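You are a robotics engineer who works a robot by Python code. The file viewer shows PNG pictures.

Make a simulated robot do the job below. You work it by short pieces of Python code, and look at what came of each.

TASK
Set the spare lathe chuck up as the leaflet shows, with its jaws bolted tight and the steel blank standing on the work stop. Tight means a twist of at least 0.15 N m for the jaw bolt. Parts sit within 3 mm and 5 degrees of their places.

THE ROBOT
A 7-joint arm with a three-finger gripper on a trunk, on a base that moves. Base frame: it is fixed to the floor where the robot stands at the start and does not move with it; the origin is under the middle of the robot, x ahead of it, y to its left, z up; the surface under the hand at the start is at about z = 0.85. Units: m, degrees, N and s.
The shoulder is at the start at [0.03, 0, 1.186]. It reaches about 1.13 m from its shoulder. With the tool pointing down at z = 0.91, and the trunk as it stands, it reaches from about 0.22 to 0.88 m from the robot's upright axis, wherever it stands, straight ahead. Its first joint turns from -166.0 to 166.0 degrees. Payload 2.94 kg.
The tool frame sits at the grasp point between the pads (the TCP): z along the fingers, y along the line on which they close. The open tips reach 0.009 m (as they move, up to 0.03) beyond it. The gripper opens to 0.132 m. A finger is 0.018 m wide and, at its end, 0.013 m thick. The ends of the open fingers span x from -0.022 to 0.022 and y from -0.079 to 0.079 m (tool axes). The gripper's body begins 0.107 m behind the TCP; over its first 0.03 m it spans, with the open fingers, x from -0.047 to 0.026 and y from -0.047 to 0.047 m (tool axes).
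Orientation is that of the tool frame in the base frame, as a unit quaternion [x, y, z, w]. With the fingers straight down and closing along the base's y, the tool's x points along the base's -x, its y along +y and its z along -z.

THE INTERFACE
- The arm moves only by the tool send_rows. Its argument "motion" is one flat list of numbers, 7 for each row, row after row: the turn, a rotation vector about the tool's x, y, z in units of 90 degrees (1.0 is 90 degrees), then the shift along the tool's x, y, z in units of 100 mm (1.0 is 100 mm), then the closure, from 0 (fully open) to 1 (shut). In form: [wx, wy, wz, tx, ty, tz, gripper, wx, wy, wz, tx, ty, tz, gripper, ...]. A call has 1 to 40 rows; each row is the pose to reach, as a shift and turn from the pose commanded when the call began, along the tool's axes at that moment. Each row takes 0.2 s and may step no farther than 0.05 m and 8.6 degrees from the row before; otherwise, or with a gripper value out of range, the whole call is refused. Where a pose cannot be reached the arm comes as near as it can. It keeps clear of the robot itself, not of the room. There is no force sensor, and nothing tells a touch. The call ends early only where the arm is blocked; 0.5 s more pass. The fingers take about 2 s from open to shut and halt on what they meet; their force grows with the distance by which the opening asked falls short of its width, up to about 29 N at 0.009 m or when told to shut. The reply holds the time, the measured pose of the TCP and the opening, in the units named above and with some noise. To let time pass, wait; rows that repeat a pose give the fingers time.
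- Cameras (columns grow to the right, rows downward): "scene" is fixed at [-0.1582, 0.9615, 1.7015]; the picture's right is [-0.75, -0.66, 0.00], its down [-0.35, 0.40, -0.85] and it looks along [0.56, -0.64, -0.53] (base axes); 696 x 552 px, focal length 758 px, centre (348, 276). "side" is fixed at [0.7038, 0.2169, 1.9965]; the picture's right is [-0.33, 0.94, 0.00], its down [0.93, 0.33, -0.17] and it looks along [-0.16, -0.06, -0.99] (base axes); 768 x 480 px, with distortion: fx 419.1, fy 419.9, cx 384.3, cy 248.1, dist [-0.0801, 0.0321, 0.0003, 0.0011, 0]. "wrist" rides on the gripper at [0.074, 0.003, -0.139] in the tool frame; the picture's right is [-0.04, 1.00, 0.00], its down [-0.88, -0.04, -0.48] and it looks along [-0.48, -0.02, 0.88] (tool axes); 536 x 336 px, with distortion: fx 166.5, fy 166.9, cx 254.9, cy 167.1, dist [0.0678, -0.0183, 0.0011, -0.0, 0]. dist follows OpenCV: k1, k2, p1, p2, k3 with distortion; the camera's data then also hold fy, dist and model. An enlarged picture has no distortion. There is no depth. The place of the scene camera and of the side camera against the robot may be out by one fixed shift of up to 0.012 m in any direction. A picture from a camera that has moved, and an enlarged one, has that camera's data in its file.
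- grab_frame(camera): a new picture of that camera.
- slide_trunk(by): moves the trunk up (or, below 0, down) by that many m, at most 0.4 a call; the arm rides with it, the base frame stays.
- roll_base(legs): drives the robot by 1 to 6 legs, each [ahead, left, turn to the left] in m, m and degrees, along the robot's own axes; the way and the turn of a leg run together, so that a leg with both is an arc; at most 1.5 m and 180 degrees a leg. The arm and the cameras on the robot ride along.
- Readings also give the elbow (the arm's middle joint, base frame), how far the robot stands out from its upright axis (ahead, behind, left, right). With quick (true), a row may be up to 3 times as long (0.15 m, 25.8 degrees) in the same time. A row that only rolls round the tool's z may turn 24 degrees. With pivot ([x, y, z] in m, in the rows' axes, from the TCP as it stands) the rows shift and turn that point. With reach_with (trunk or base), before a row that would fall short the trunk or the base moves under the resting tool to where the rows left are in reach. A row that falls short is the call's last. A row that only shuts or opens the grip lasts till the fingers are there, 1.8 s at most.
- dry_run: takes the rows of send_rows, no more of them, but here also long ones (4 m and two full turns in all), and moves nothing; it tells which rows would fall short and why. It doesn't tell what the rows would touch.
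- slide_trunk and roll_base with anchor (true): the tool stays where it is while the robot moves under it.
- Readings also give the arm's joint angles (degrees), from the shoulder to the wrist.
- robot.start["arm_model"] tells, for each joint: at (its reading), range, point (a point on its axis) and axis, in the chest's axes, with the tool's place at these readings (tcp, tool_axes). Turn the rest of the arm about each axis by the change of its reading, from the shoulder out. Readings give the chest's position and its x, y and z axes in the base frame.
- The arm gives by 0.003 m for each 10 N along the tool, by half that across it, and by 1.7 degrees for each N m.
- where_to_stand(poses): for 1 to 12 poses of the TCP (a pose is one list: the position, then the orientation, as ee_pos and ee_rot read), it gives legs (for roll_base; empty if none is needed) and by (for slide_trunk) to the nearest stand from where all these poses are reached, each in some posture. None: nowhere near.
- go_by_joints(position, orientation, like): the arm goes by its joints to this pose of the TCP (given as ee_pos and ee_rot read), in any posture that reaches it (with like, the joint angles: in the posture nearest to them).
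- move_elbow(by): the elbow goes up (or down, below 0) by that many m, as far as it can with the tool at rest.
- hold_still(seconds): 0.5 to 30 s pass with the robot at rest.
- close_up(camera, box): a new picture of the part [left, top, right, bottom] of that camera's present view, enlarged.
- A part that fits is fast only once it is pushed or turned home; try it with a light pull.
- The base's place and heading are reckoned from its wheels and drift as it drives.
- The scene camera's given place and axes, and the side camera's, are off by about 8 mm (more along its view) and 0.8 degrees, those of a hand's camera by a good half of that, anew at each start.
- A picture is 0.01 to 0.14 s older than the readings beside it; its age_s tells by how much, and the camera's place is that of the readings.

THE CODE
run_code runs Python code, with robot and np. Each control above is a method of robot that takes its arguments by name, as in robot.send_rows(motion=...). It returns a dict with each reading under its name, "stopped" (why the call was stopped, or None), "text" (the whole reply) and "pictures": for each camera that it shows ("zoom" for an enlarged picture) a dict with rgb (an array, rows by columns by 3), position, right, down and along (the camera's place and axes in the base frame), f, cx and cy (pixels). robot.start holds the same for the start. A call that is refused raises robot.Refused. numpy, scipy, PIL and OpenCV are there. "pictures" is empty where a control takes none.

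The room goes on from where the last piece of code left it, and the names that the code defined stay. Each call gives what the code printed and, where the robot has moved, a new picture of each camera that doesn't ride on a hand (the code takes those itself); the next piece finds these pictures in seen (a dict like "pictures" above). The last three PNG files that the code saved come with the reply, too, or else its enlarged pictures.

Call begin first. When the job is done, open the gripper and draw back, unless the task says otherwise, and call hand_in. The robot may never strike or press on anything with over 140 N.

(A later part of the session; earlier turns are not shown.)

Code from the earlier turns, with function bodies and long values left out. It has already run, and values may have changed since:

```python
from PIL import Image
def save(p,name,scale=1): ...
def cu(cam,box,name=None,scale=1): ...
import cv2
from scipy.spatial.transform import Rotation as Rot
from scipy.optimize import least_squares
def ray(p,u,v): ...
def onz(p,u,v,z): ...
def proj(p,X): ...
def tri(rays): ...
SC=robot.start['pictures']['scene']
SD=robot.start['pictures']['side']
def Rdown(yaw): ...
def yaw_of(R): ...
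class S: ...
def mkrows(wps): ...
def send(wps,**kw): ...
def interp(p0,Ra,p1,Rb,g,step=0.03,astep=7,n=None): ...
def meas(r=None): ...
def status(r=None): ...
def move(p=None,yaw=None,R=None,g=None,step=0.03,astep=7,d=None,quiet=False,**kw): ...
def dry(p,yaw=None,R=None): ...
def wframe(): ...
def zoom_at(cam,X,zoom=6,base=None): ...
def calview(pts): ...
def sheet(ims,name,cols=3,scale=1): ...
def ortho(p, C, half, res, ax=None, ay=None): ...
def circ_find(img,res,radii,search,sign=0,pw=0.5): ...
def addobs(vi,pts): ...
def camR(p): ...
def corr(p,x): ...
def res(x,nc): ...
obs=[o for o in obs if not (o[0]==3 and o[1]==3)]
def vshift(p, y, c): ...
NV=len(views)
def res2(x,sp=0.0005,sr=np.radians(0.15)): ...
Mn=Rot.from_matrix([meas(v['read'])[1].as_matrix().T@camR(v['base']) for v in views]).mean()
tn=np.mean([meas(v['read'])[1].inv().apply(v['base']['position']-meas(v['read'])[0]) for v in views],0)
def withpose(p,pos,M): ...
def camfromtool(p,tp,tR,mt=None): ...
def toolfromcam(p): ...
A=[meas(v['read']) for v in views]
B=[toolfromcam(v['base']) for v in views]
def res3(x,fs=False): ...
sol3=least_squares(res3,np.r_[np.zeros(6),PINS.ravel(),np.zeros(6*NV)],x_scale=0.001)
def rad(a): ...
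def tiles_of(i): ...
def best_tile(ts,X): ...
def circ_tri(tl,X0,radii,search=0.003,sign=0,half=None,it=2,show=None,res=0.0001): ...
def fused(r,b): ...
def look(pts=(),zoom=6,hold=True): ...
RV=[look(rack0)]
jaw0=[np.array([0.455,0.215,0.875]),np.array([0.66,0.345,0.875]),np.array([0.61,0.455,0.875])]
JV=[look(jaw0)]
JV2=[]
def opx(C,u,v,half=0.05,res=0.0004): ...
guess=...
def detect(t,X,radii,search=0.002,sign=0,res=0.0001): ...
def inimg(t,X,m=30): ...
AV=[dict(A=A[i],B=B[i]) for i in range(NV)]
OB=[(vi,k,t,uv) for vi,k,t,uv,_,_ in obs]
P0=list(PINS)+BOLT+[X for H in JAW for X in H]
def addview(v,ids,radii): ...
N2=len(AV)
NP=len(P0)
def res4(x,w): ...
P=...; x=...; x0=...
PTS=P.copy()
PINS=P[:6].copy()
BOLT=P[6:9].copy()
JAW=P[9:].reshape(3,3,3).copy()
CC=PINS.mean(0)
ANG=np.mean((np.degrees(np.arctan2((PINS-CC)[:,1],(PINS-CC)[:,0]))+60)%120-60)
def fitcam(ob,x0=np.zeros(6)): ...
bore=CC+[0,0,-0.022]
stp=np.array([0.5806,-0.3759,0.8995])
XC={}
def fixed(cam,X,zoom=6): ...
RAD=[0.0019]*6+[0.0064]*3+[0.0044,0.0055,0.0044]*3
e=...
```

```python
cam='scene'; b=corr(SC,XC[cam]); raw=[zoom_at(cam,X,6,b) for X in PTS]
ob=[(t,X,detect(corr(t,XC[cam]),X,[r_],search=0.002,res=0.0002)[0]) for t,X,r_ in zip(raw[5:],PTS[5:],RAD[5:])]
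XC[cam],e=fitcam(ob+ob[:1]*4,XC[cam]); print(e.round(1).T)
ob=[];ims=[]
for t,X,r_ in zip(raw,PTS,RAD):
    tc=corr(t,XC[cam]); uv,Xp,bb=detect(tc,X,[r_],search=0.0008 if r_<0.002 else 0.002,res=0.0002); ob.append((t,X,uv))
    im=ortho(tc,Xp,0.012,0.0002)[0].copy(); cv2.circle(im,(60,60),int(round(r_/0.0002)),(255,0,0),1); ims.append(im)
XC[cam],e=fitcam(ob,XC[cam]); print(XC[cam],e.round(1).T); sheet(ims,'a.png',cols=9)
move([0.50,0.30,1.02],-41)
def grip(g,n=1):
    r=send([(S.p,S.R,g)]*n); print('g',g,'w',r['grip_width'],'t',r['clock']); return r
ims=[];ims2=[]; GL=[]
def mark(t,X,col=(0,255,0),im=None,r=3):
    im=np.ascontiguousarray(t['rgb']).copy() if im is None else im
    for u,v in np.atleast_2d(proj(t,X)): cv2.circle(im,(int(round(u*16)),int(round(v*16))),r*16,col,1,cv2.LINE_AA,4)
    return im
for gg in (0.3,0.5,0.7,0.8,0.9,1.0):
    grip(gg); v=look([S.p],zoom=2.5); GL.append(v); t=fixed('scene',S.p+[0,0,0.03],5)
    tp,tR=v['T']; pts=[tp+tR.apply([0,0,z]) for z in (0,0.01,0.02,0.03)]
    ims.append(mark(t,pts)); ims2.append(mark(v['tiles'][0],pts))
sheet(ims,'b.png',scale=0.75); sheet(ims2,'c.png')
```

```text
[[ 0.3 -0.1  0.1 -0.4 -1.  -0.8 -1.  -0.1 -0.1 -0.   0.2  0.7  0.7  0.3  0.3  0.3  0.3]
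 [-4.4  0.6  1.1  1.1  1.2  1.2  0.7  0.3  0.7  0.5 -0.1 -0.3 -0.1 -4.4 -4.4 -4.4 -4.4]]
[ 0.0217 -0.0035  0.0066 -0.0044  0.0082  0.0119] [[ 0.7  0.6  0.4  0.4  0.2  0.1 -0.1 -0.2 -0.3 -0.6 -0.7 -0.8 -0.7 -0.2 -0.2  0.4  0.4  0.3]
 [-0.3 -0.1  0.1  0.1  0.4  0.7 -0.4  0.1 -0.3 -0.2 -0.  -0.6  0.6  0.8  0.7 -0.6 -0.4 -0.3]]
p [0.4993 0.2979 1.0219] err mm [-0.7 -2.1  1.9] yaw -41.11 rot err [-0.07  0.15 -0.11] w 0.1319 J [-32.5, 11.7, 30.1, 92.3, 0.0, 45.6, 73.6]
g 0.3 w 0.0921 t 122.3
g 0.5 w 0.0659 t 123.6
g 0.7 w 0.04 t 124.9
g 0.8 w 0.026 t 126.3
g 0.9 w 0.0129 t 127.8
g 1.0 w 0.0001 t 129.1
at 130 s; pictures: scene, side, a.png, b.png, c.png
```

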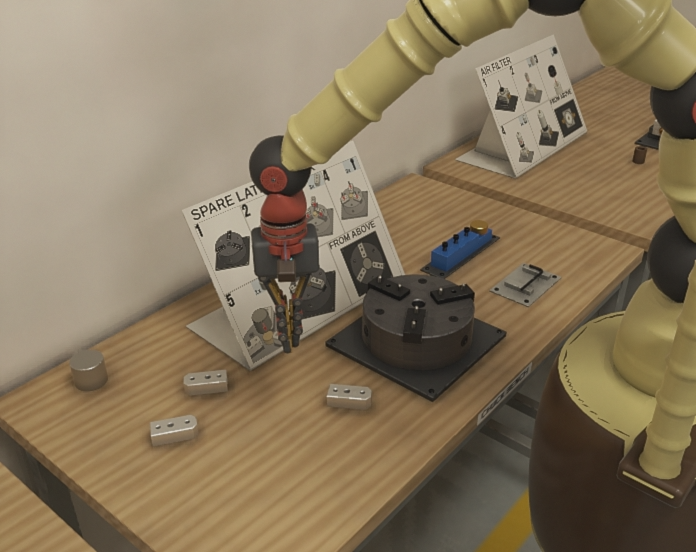

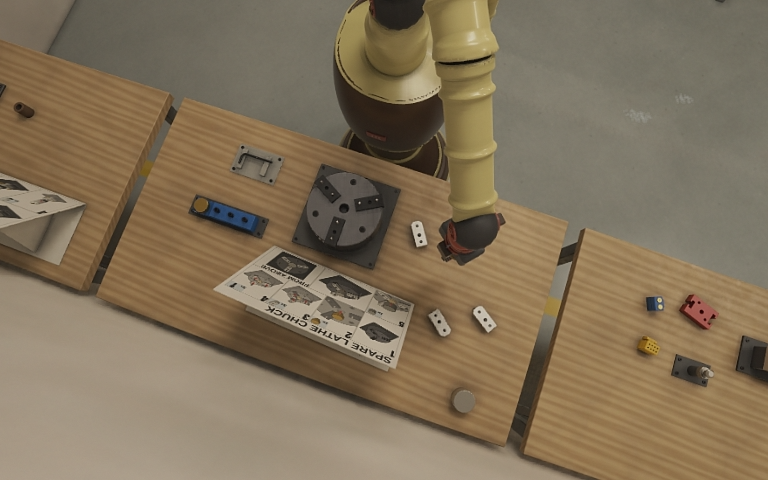

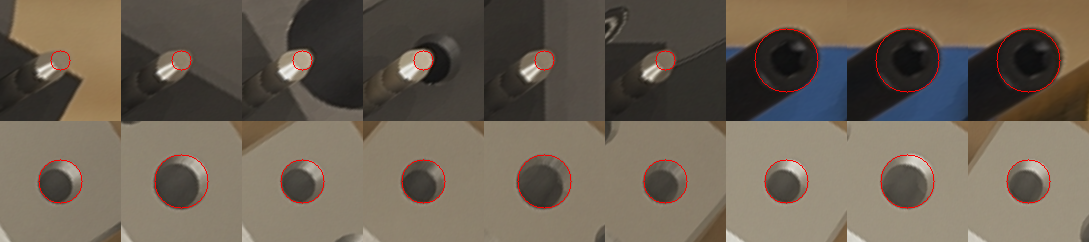

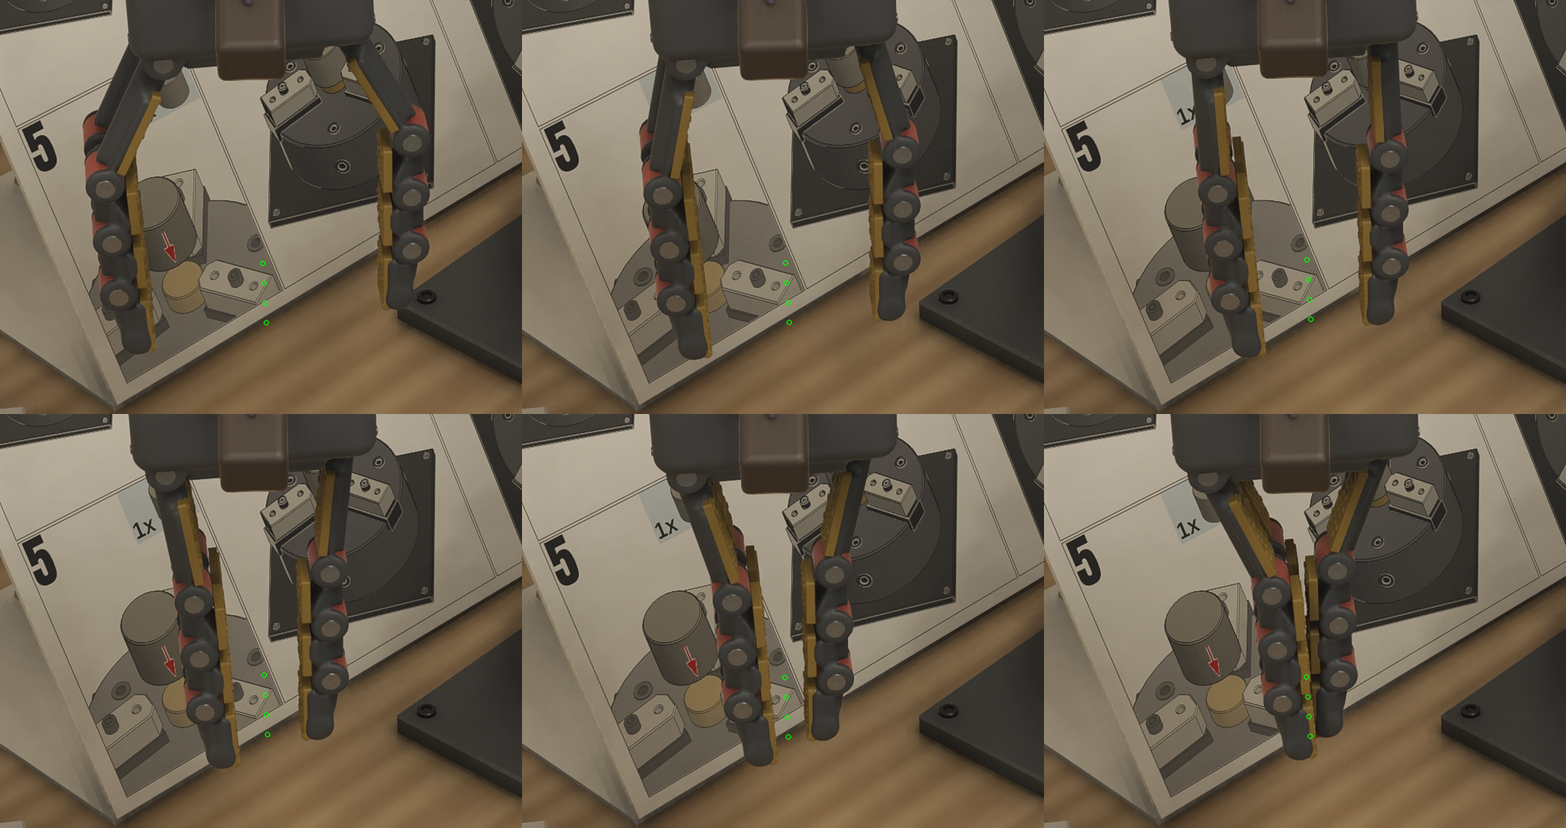

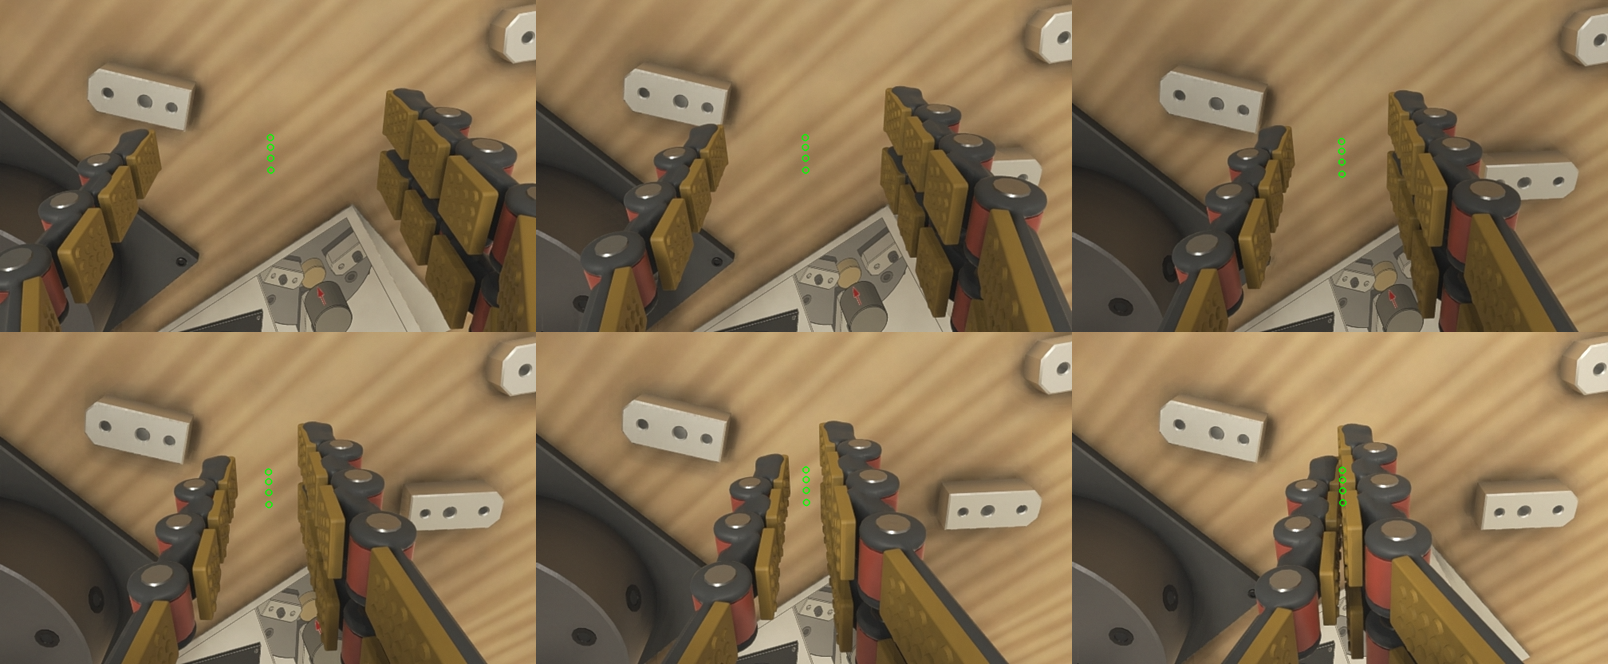

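```python
def grid(im,res,x0,y0,stepmm=5,lab=True):
    # im centre = (x0,y0) mm along its columns, rows
    im=im.copy(); H,W=im.shape[:2]; cx,cy=W//2,H//2; k=0.001/res
    for a in range(int((x0-cx/k)//stepmm+1)*stepmm,int(x0+cx/k)+1,stepmm):
        u=int(round(cx+(a-x0)*k)); im[:,u:u+1][::3]=(0,255,0) if a else (255,0,0)
        if lab and a%(2*stepmm)==0: cv2.putText(im,str(a),(u+2,12),0,0.4,(255,255,255),1)
    for a in range(int((y0-cy/k)//stepmm+1)*stepmm,int(y0+cy/k)+1,stepmm):
        u=int(round(cy+(a-y0)*k)); im[u:u+1,::3]=(0,255,0) if a else (255,0,0)
        if lab and a%(2*stepmm)==0: cv2.putText(im,str(a),(2,u-2),0,0.4,(255,255,255),1)
    return im
grip(0.5)
tp,tR=S.p,S.R
v=look([tp+tR.apply([0,-0.033,0.015]),tp+tR.apply([0,0.033,0.015])]); tp,tR=v['T']; w=S.last['grip_width']
ims=[grid(ortho(t,tp+tR.apply([0,s*w/2,0.012]),0.027,0.0001,tR.apply([1,0,0]),tR.apply([0,0,1]))[0],0.0001,0,12) for t,s in zip(v['tiles'],(-1,1))]
sheet(ims,'a.png',cols=2)
move(yaw=10); ims=[]
for gg in (0.5,0.7,0.78,0.9):
    grip(gg); v=look(); tp,tR=v['T']; w=S.last['grip_width']; t=fixed('scene',tp)
    ims.append(grid(ortho(t,tp+tR.apply([0,-w/2,0.012]),0.027,0.0001,tR.apply([1,0,0]),tR.apply([0,0,1]))[0],0.0001,0,12))
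sheet(ims,'b.png',cols=2)
```

```text
g 0.5 w 0.0655 t 131.0
p [0.4988 0.3008 1.0232] err mm [-1.2  0.8  3.2] yaw 9.87 rot err [ 0.14 -0.33 -0.13] w 0.0655 J [-32.6, 11.5, 30.3, 92.5, -0.1, 45.2, 22.8]
g 0.5 w 0.0655 t 133.9
g 0.7 w 0.0398 t 135.4
g 0.78 w 0.0296 t 136.7
g 0.9 w 0.014 t 138.0
at 139 s; pictures: scene, side, a.png, b.png
```

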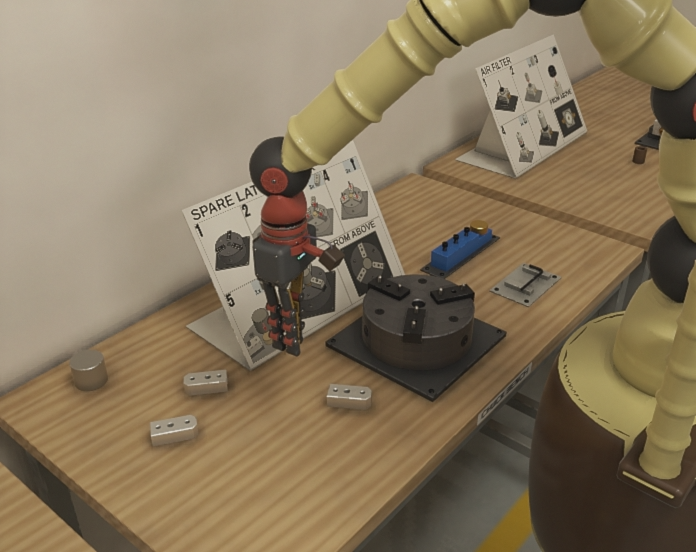

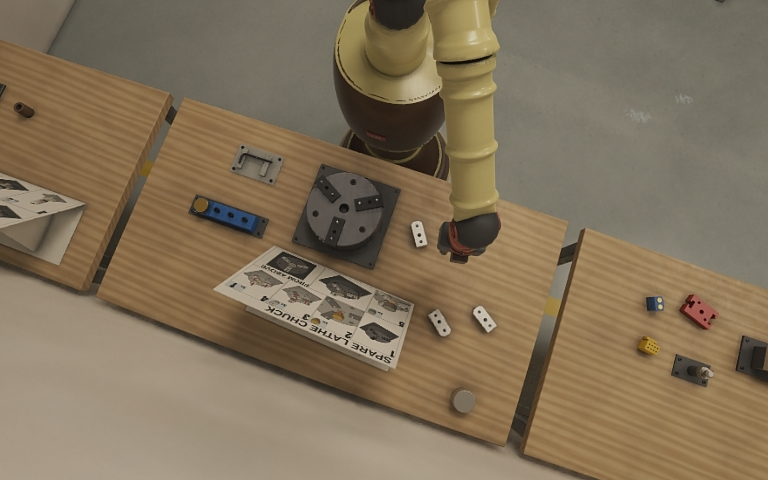

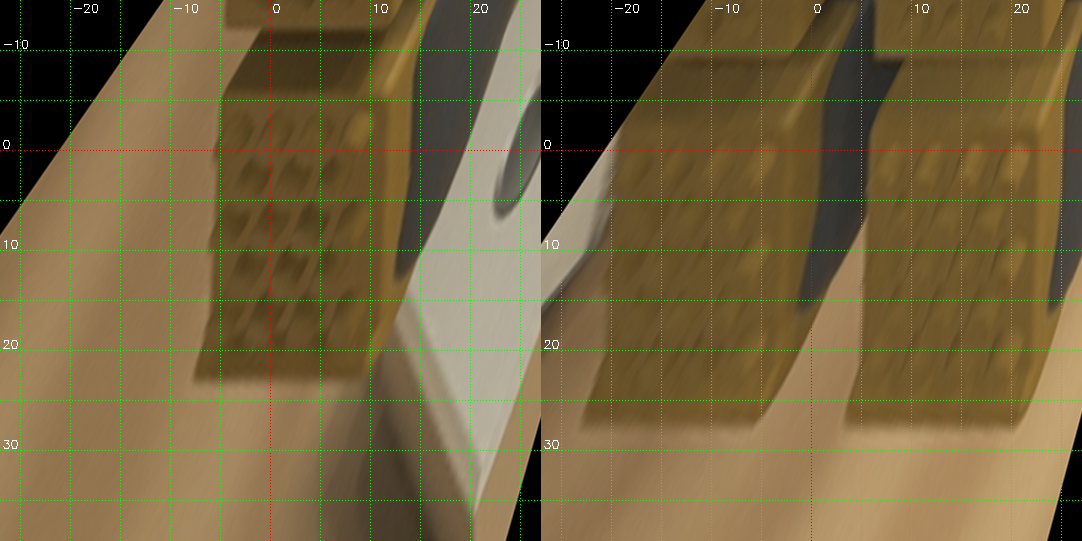

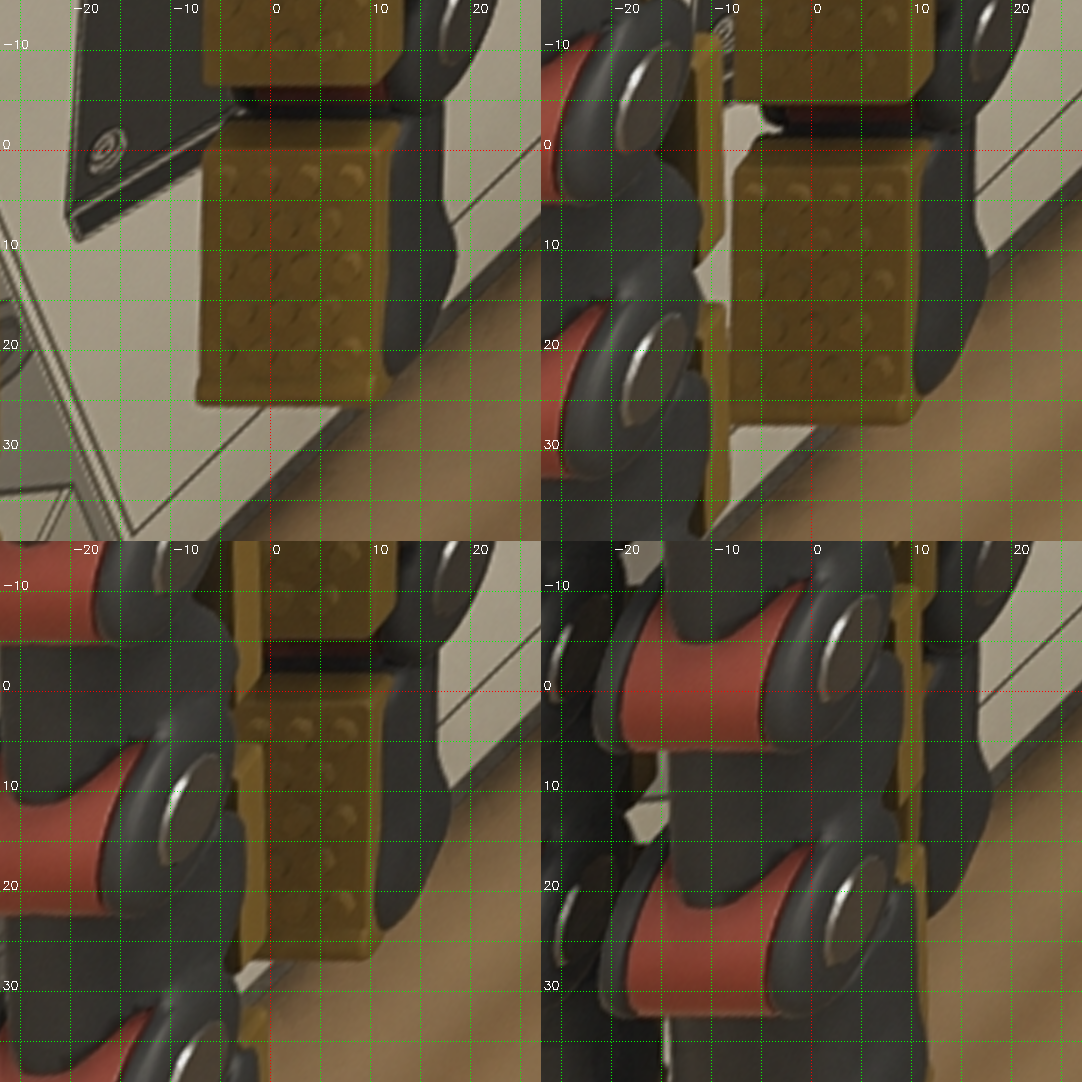

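```python
STOP=np.array([0.5806,-0.3757,0.8995])
def vortho(t,C,half,res=0.0001,z0=None):
    d=np.array(C)-t['position']; d[2]=0; d/=np.linalg.norm(d); ax=np.array([d[1],-d[0],0])
    return grid(ortho(t,C,half,res,ax,[0,0,-1])[0],res,0,-C[2]*1000)
def ring(C,r,n=60):
    a=np.linspace(0,2*np.pi,n); return np.array(C)+r*np.c_[np.cos(a),np.sin(a),0*a]
def draw(t,curves,scale=1,im=None,col=(0,255,0)):
    if im is None:
        im=np.ascontiguousarray(t['rgb']).copy()
        if scale!=1: im=cv2.resize(im,None,fx=scale,fy=scale,interpolation=cv2.INTER_CUBIC)
    for c in curves:
        uv=(np.atleast_2d(proj(t,c))+0.5)*scale-0.5
        cv2.polylines(im,[np.round(uv*16).astype('int32')],False,col,1,cv2.LINE_AA,4)
    return im
t=fixed('scene',(STOP+BOLT[2])/2)
im=draw(t,[ring(STOP,0.019),ring(STOP-[0,0,0.020],0.020),ring(BOLT[2],0.0065),ring(BOLT[2]-[0,0,0.008],0.0065),ring(BOLT[2]-[0,0,0.020],0.0045)],3)
u,v=proj(t,(STOP+BOLT[2])/2)*3
Image.fromarray(im[int(v-300):int(v+400),int(u-450):int(u+450)]).save('a.png')
```

```text
at 139 s; pictures: a.png
```

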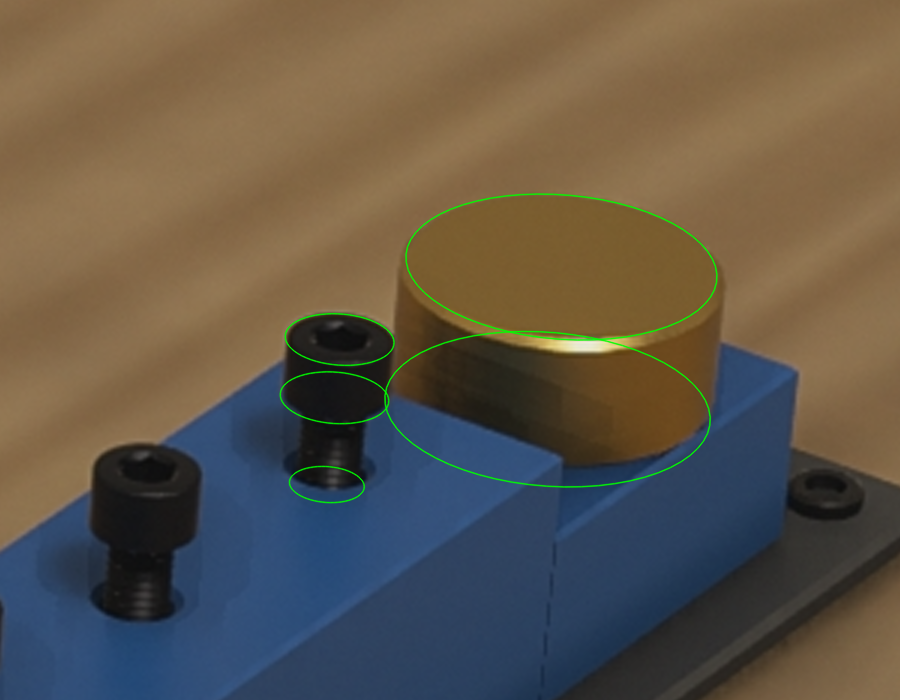

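```python
def localize(feats,show=None,extra=(),search=0.003):
    # feats: list of (X, radius, sign); returns tool pose refined by the picture
    v=look([f[0] for f in feats]+list(extra)); tp,tR=v['T']; ob=[]; ims=[]
    for (X,r_,sg),t in zip(feats,v['tiles']):
        if t is None or not inimg(t,X,15): continue
        rs=0.0001 if r_<0.01 else 0.0002
        uv,Xp,bb=detect(t,X,[r_],search=search,sign=sg,res=rs); ob.append((t,np.array(X),uv))
        if show:
            im=ortho(t,Xp,rs*110,rs)[0].copy(); cv2.circle(im,(110,110),int(round(r_/rs)),(255,0,0),1); ims.append(im)
    def f(y):
        T=(tp+y[:3],Rot.from_rotvec(y[3:])*tR)
        return np.r_[np.concatenate([(proj(camfromtool(t,*T),X)-uv)/0.4 for t,X,uv in ob]),y[:3]/0.0006,y[3:]/np.radians(0.07)]
    s=least_squares(f,np.zeros(6),x_scale=0.001,loss='soft_l1',f_scale=2); y=s.x
    e=np.linalg.norm(s.fun[:-6].reshape(-1,2),axis=1)*0.4
    if e.max()>2 and (e<2).sum()>=2:
        ob=[o for o,ee in zip(ob,e) if ee<2]; s=least_squares(f,y,x_scale=0.001); y=s.x
    T=(tp+y[:3],Rot.from_rotvec(y[3:])*tR)
    v['T']=T; v['base']=camfromtool(v['base'],*T); v['tiles']=[None if t is None else camfromtool(t,*T) for t in v['tiles']]; v['e']=e
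    if show: sheet(ims,show,cols=6)
    print('loc',T[0],'true-cmd',((T[0]-S.p)*1000).round(2),'rot',(T[1]*S.R.inv()).as_rotvec(degrees=True).round(2),'res px',e.round(1),'vs reading',(y[:3]*1000).round(1))
    return v
def gw(w): return 1-w/0.132
grip(gw(0.065))
move([0.46,0.22,1.07],0); move([0.47,-0.12,1.07],-45); move([STOP[0],STOP[1],1.0],-90+ANG); move([STOP[0],STOP[1],0.95])
FB=[(X,0.0064,0) for X in BOLT]
v=localize(FB+[(STOP,0.0191,0)],show='a.png')
save(v['base'],'b.png',2)
```

```text
g 0.5075757575757576 w 0.0647 t 139.8
p [0.4581 0.2198 1.0722] err mm [-1.9 -0.2  2.2] yaw 0.23 rot err [-0.   -0.11  0.23] w 0.0653 J [-27.2, -0.6, 30.3, 103.0, -0.1, 47.1, 27.1]
p [ 0.4676 -0.1217  1.0718] err mm [-2.4 -1.7  1.8] yaw -44.82 rot err [0.   0.   0.18] w 0.0653 J [15.6, -4.0, 31.0, 106.7, 0.0, 46.0, 29.1]
p [ 0.5793 -0.3751  0.9995] err mm [-1.3  0.6 -0.5] yaw -89.51 rot err [-0.08  0.08  0.1 ] w 0.0653 J [34.5, 27.7, 25.4, 74.8, 0.1, 51.9, 54.9]
p [ 0.5796 -0.3751  0.9534] err mm [-1.   0.6  3.4] yaw -89.51 rot err [-0.08  0.08  0.1 ] w 0.0653 J [34.4, 30.6, 27.2, 74.3, 0.1, 47.7, 55.0]
loc [ 0.5814 -0.3754  0.9517] true-cmd [0.79 0.31 1.65] rot [0.04 0.09 0.06] res px [0.2 0.7 0.4] vs reading [ 0.7 -0.7  0.2]
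at 149 s; pictures: scene, side, a.png, b.png
```

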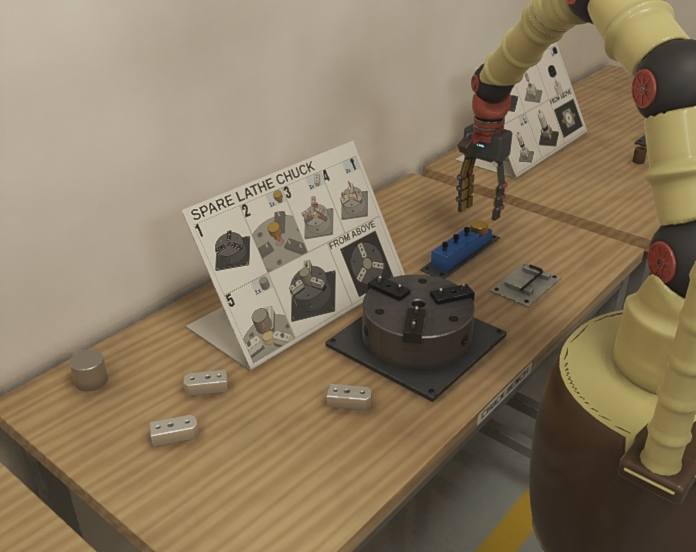

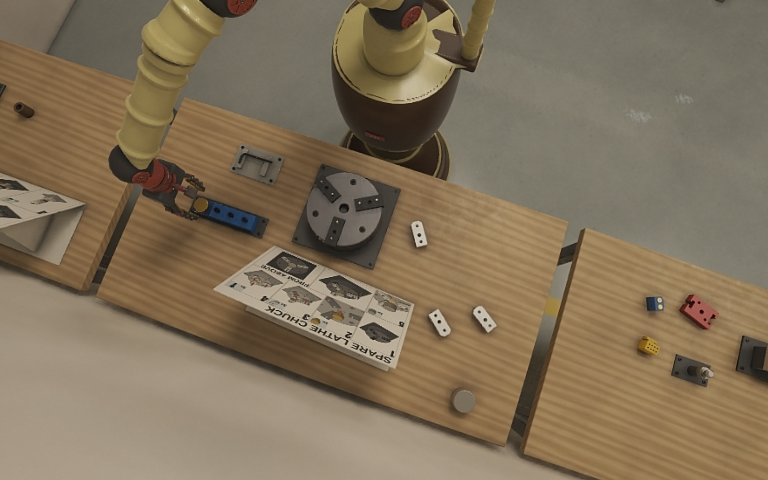

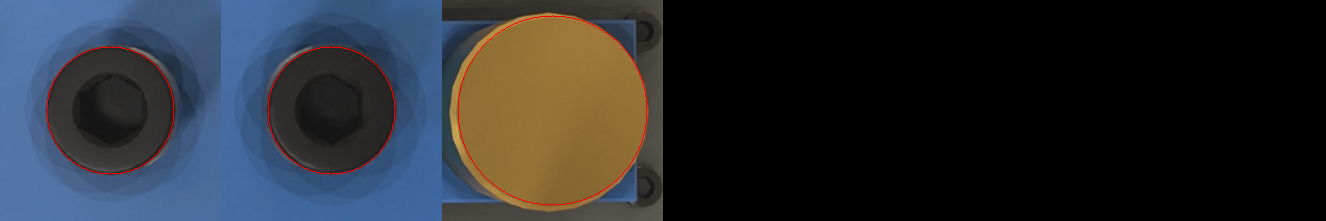

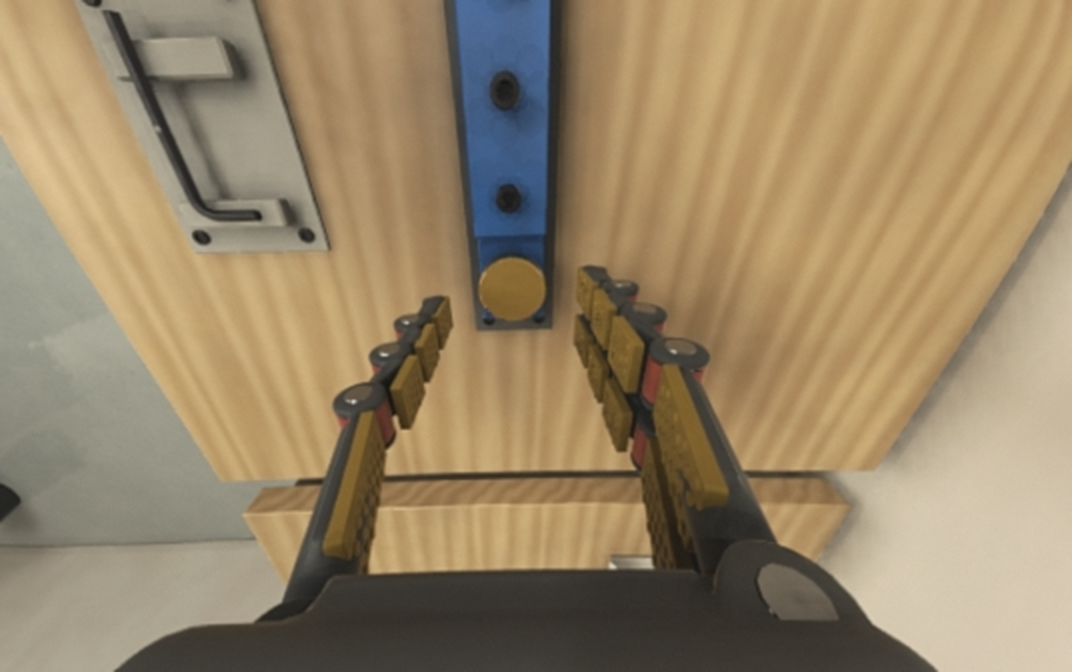

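```python
move([STOP[0]-0.0008,STOP[1]-0.0003,0.9175],step=0.008)
v=localize(FB[1:]+[(STOP,0.0191,0)],show='a.png')
save(fixed('scene',STOP),'b.png',1.5)
```

```text
p [ 0.58   -0.377   0.9194] err mm [ 0.2 -1.   1.9] yaw -89.51 rot err [-0.08  0.08  0.1 ] w 0.0653 J [34.5, 32.9, 28.3, 73.7, 0.1, 45.0, 54.8]
loc [ 0.5798 -0.3762  0.92  ] true-cmd [-0.01 -0.21  2.46] rot [0.01 0.05 0.17] res px [0.  0.6 0.7] vs reading [-0.1  0.6 -0.4]
at 152 s; pictures: scene, side, a.png, b.png
```

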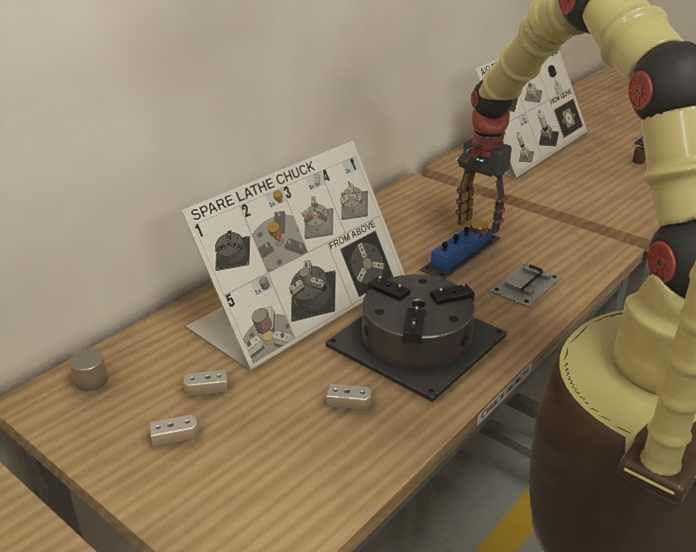

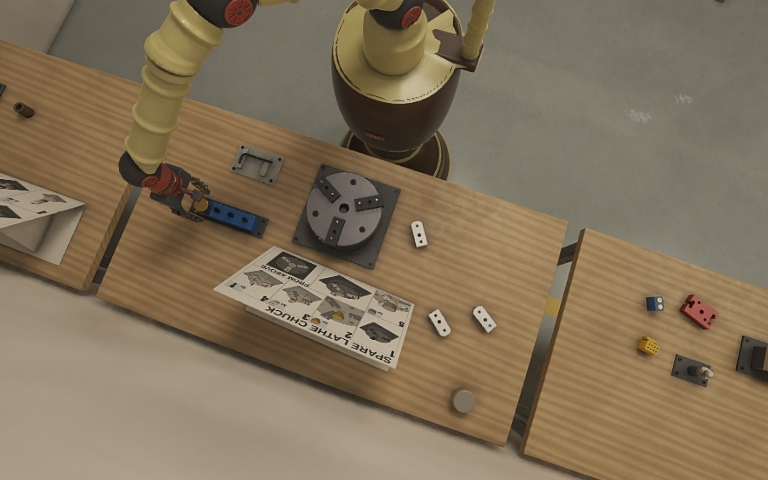

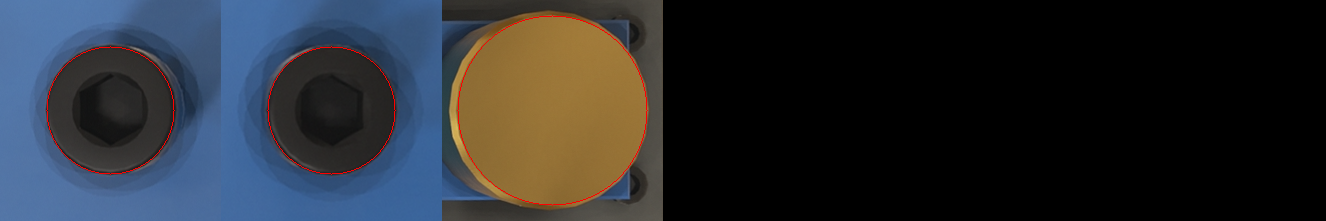

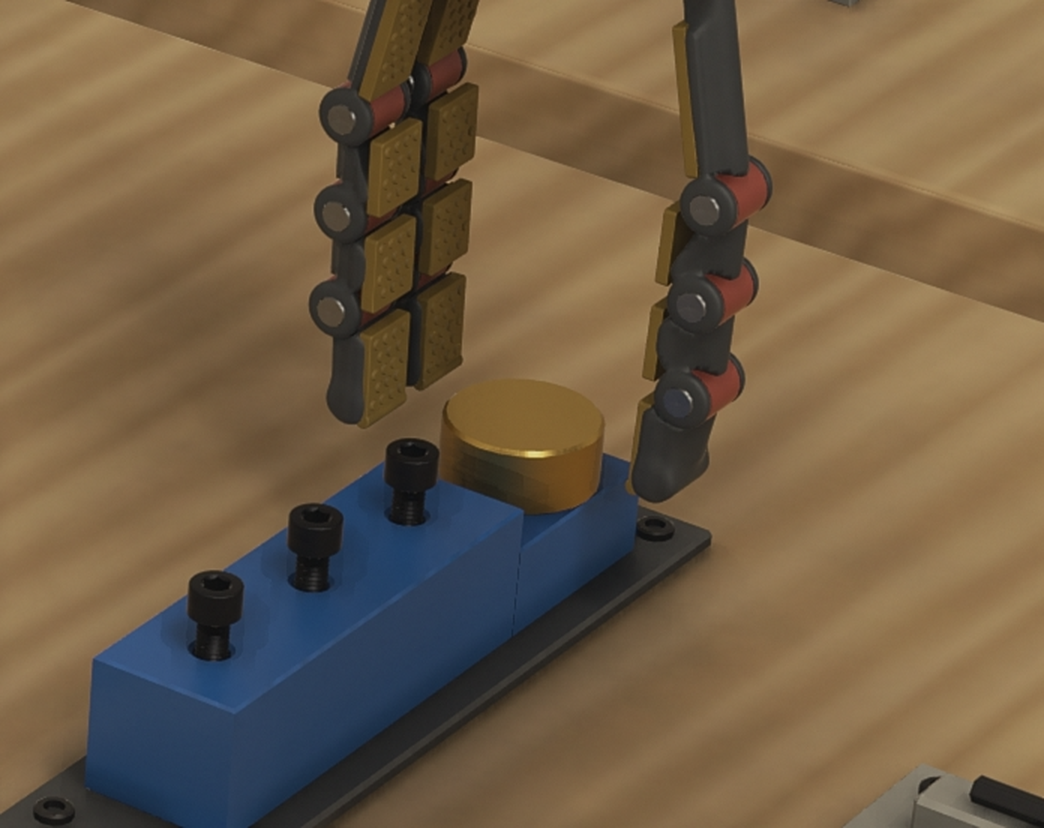

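```python
move(d=[0.0005,0.0003,-0.0015])
grip(gw(0.044)); grip(gw(0.029),2)
v=localize(FB[1:],extra=[STOP]); Tg=v['T']
a=fixed('scene',STOP)
move(d=[0,0,0.006],step=0.003); b=fixed('scene',STOP)
sheet([a['rgb'],b['rgb']],'a.png',cols=2); save(v['tiles'][-1],'b.png',2)
```

```text
p [ 0.5787 -0.3763  0.917 ] err mm [-1.6 -0.6  1. ] yaw -89.51 rot err [-0.08  0.08  0.1 ] w 0.0653 J [34.5, 33.1, 28.3, 73.5, 0.1, 44.9, 54.8]
g 0.6666666666666667 w 0.044 t 153.1
g 0.7803030303030303 w 0.0385 t 154.3
loc [ 0.5802 -0.3756  0.918 ] true-cmd [-0.06  0.06  1.99] rot [0.29 0.19 0.13] res px [0. 0.] vs reading [0.3 0.5 0. ]
p [ 0.58   -0.3741  0.9233] err mm [-0.3  1.6  1.3] yaw -89.51 rot err [0.24 0.24 0.1 ] w 0.0385 J [34.5, 32.8, 28.1, 73.6, 0.2, 45.5, 54.9]
at 156 s; pictures: scene, side, a.png, b.png
```

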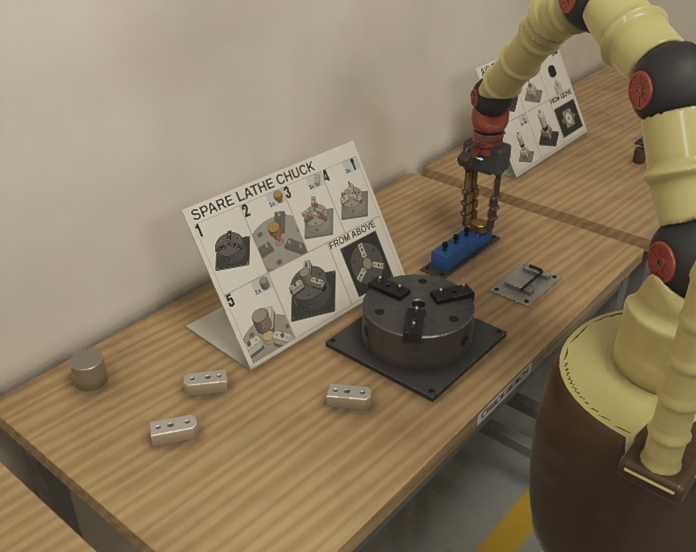

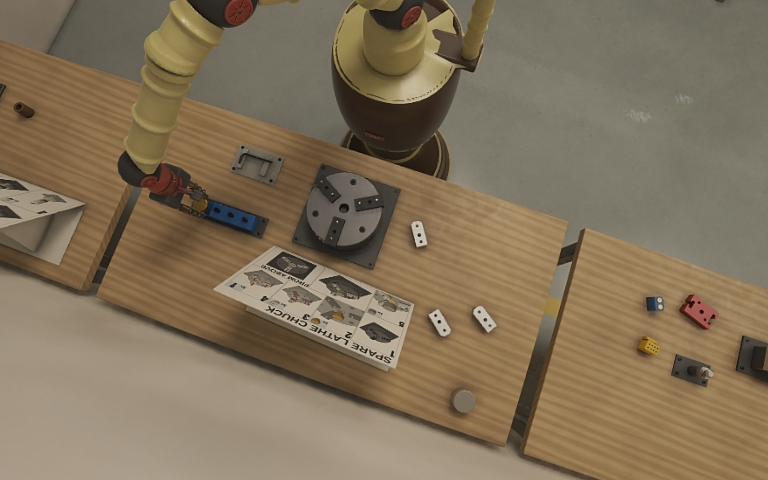

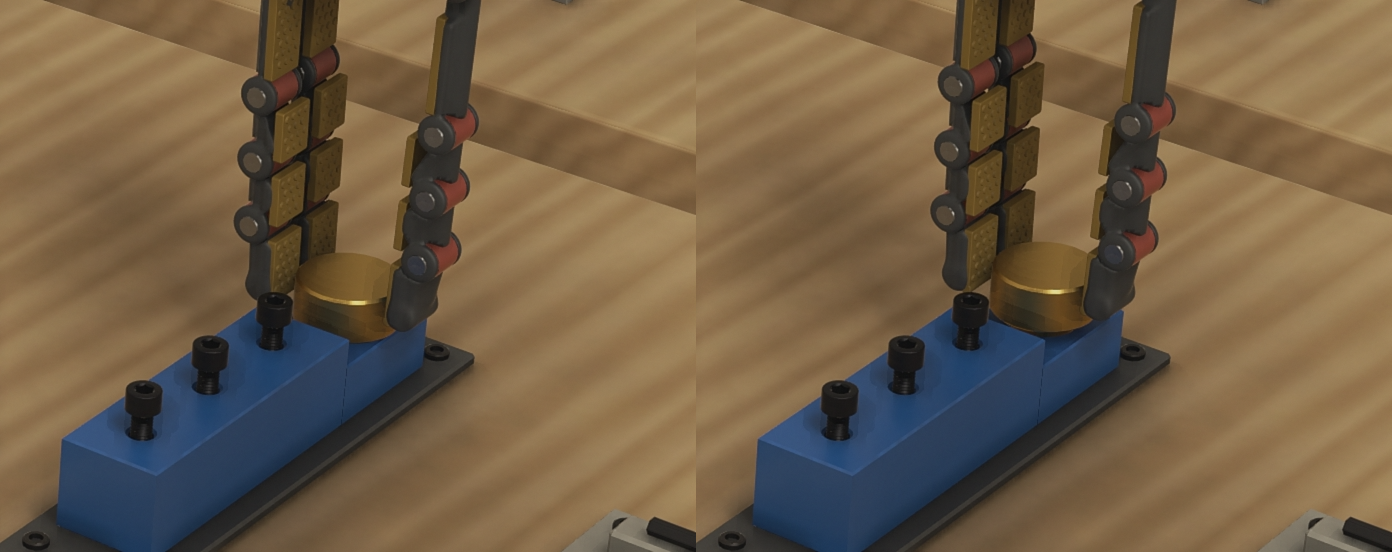

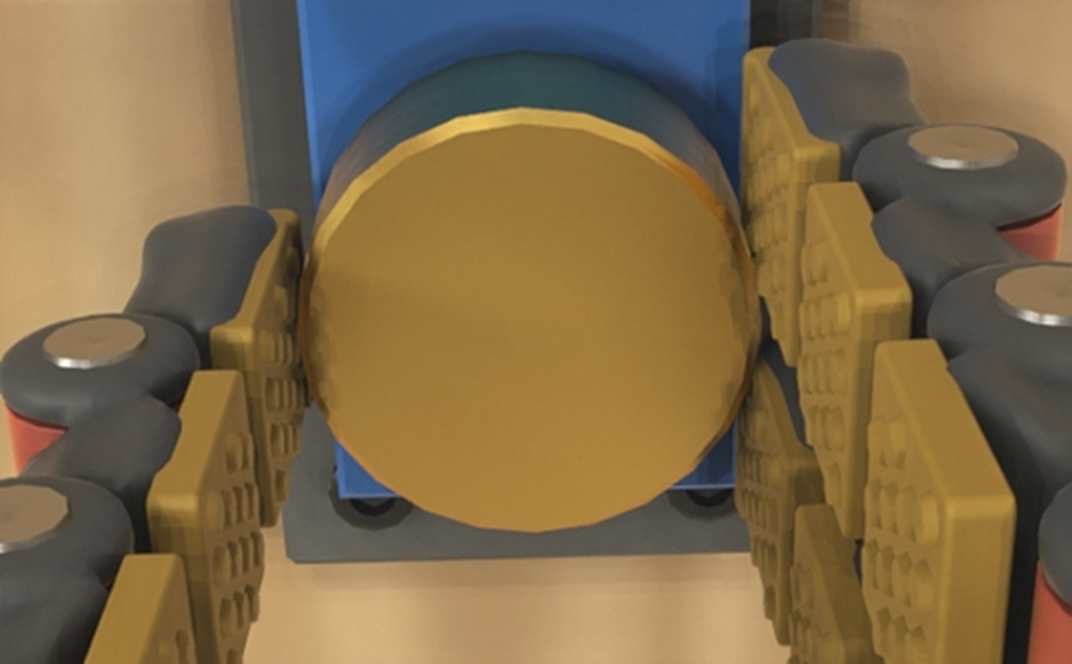

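```python
move(d=[0,0,0.04],step=0.005); move(d=[0,0,0.08],step=0.02)
move([0.50,-0.12,1.05],-75,step=0.02)
move([CC[0],CC[1],1.04],-60+ANG,step=0.02)
FP=[(X,0.0019,-1) for X in PINS]
stop_t=Tg[1].inv().apply(STOP-Tg[0]); print(stop_t)
v=localize(FP,show='a.png',extra=[S.p+S.R.apply(stop_t)]); tp,tR=v['T']
Xs=tp+tR.apply(stop_t)
t=fixed('scene',Xs-[0,0,0.02])
im=draw(t,[ring(Xs,0.019),ring(Xs-[0,0,0.017],0.020),ring(Xs-[0,0,0.040],0.012)],2); Image.fromarray(im).save('b.png')
Image.fromarray(draw(v['tiles'][-1],[ring(Xs,0.019),ring(Xs-[0,0,0.017],0.020)],2)).save('c.png')
```

```text
p [ 0.5801 -0.3753  0.9635] err mm [-0.2  0.4  1.5] yaw -89.51 rot err [0.24 0.24 0.1 ] w 0.0385 J [34.5, 30.1, 26.7, 74.2, 0.2, 49.0, 54.8]
p [ 0.578  -0.3746  1.0437] err mm [-2.3  1.1  1.7] yaw -89.51 rot err [0.24 0.24 0.1 ] w 0.0385 J [34.4, 25.5, 23.7, 74.7, 0.1, 56.2, 54.9]
p [ 0.498  -0.1182  1.0518] err mm [-2.   1.8  1.8] yaw -75.05 rot err [-0.02  0.16 -0.05] w 0.0385 J [14.5, 0.5, 31.8, 102.5, 0.2, 45.0, 60.4]
p [0.4654 0.0116 1.0407] err mm [-2.4993  1.7869  0.7   ] yaw -59.75 rot err [ 0.01  0.26 -0.13] w 0.0385 J [-1.3, -4.5, 33.8, 109.1, 0.2, 41.7, 60.9]
[-0.0002  0.0004  0.0185]
loc [0.4665 0.0115 1.0406] true-cmd [-1.4   1.64  0.64] rot [ 0.04  0.19 -0.39] res px [ 4.5 14.3  1.7  0.1 16.   0.1] vs reading [ 0.2  0.4 -0. ]
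at 166 s; pictures: scene, side, a.png, b.png, c.png
```

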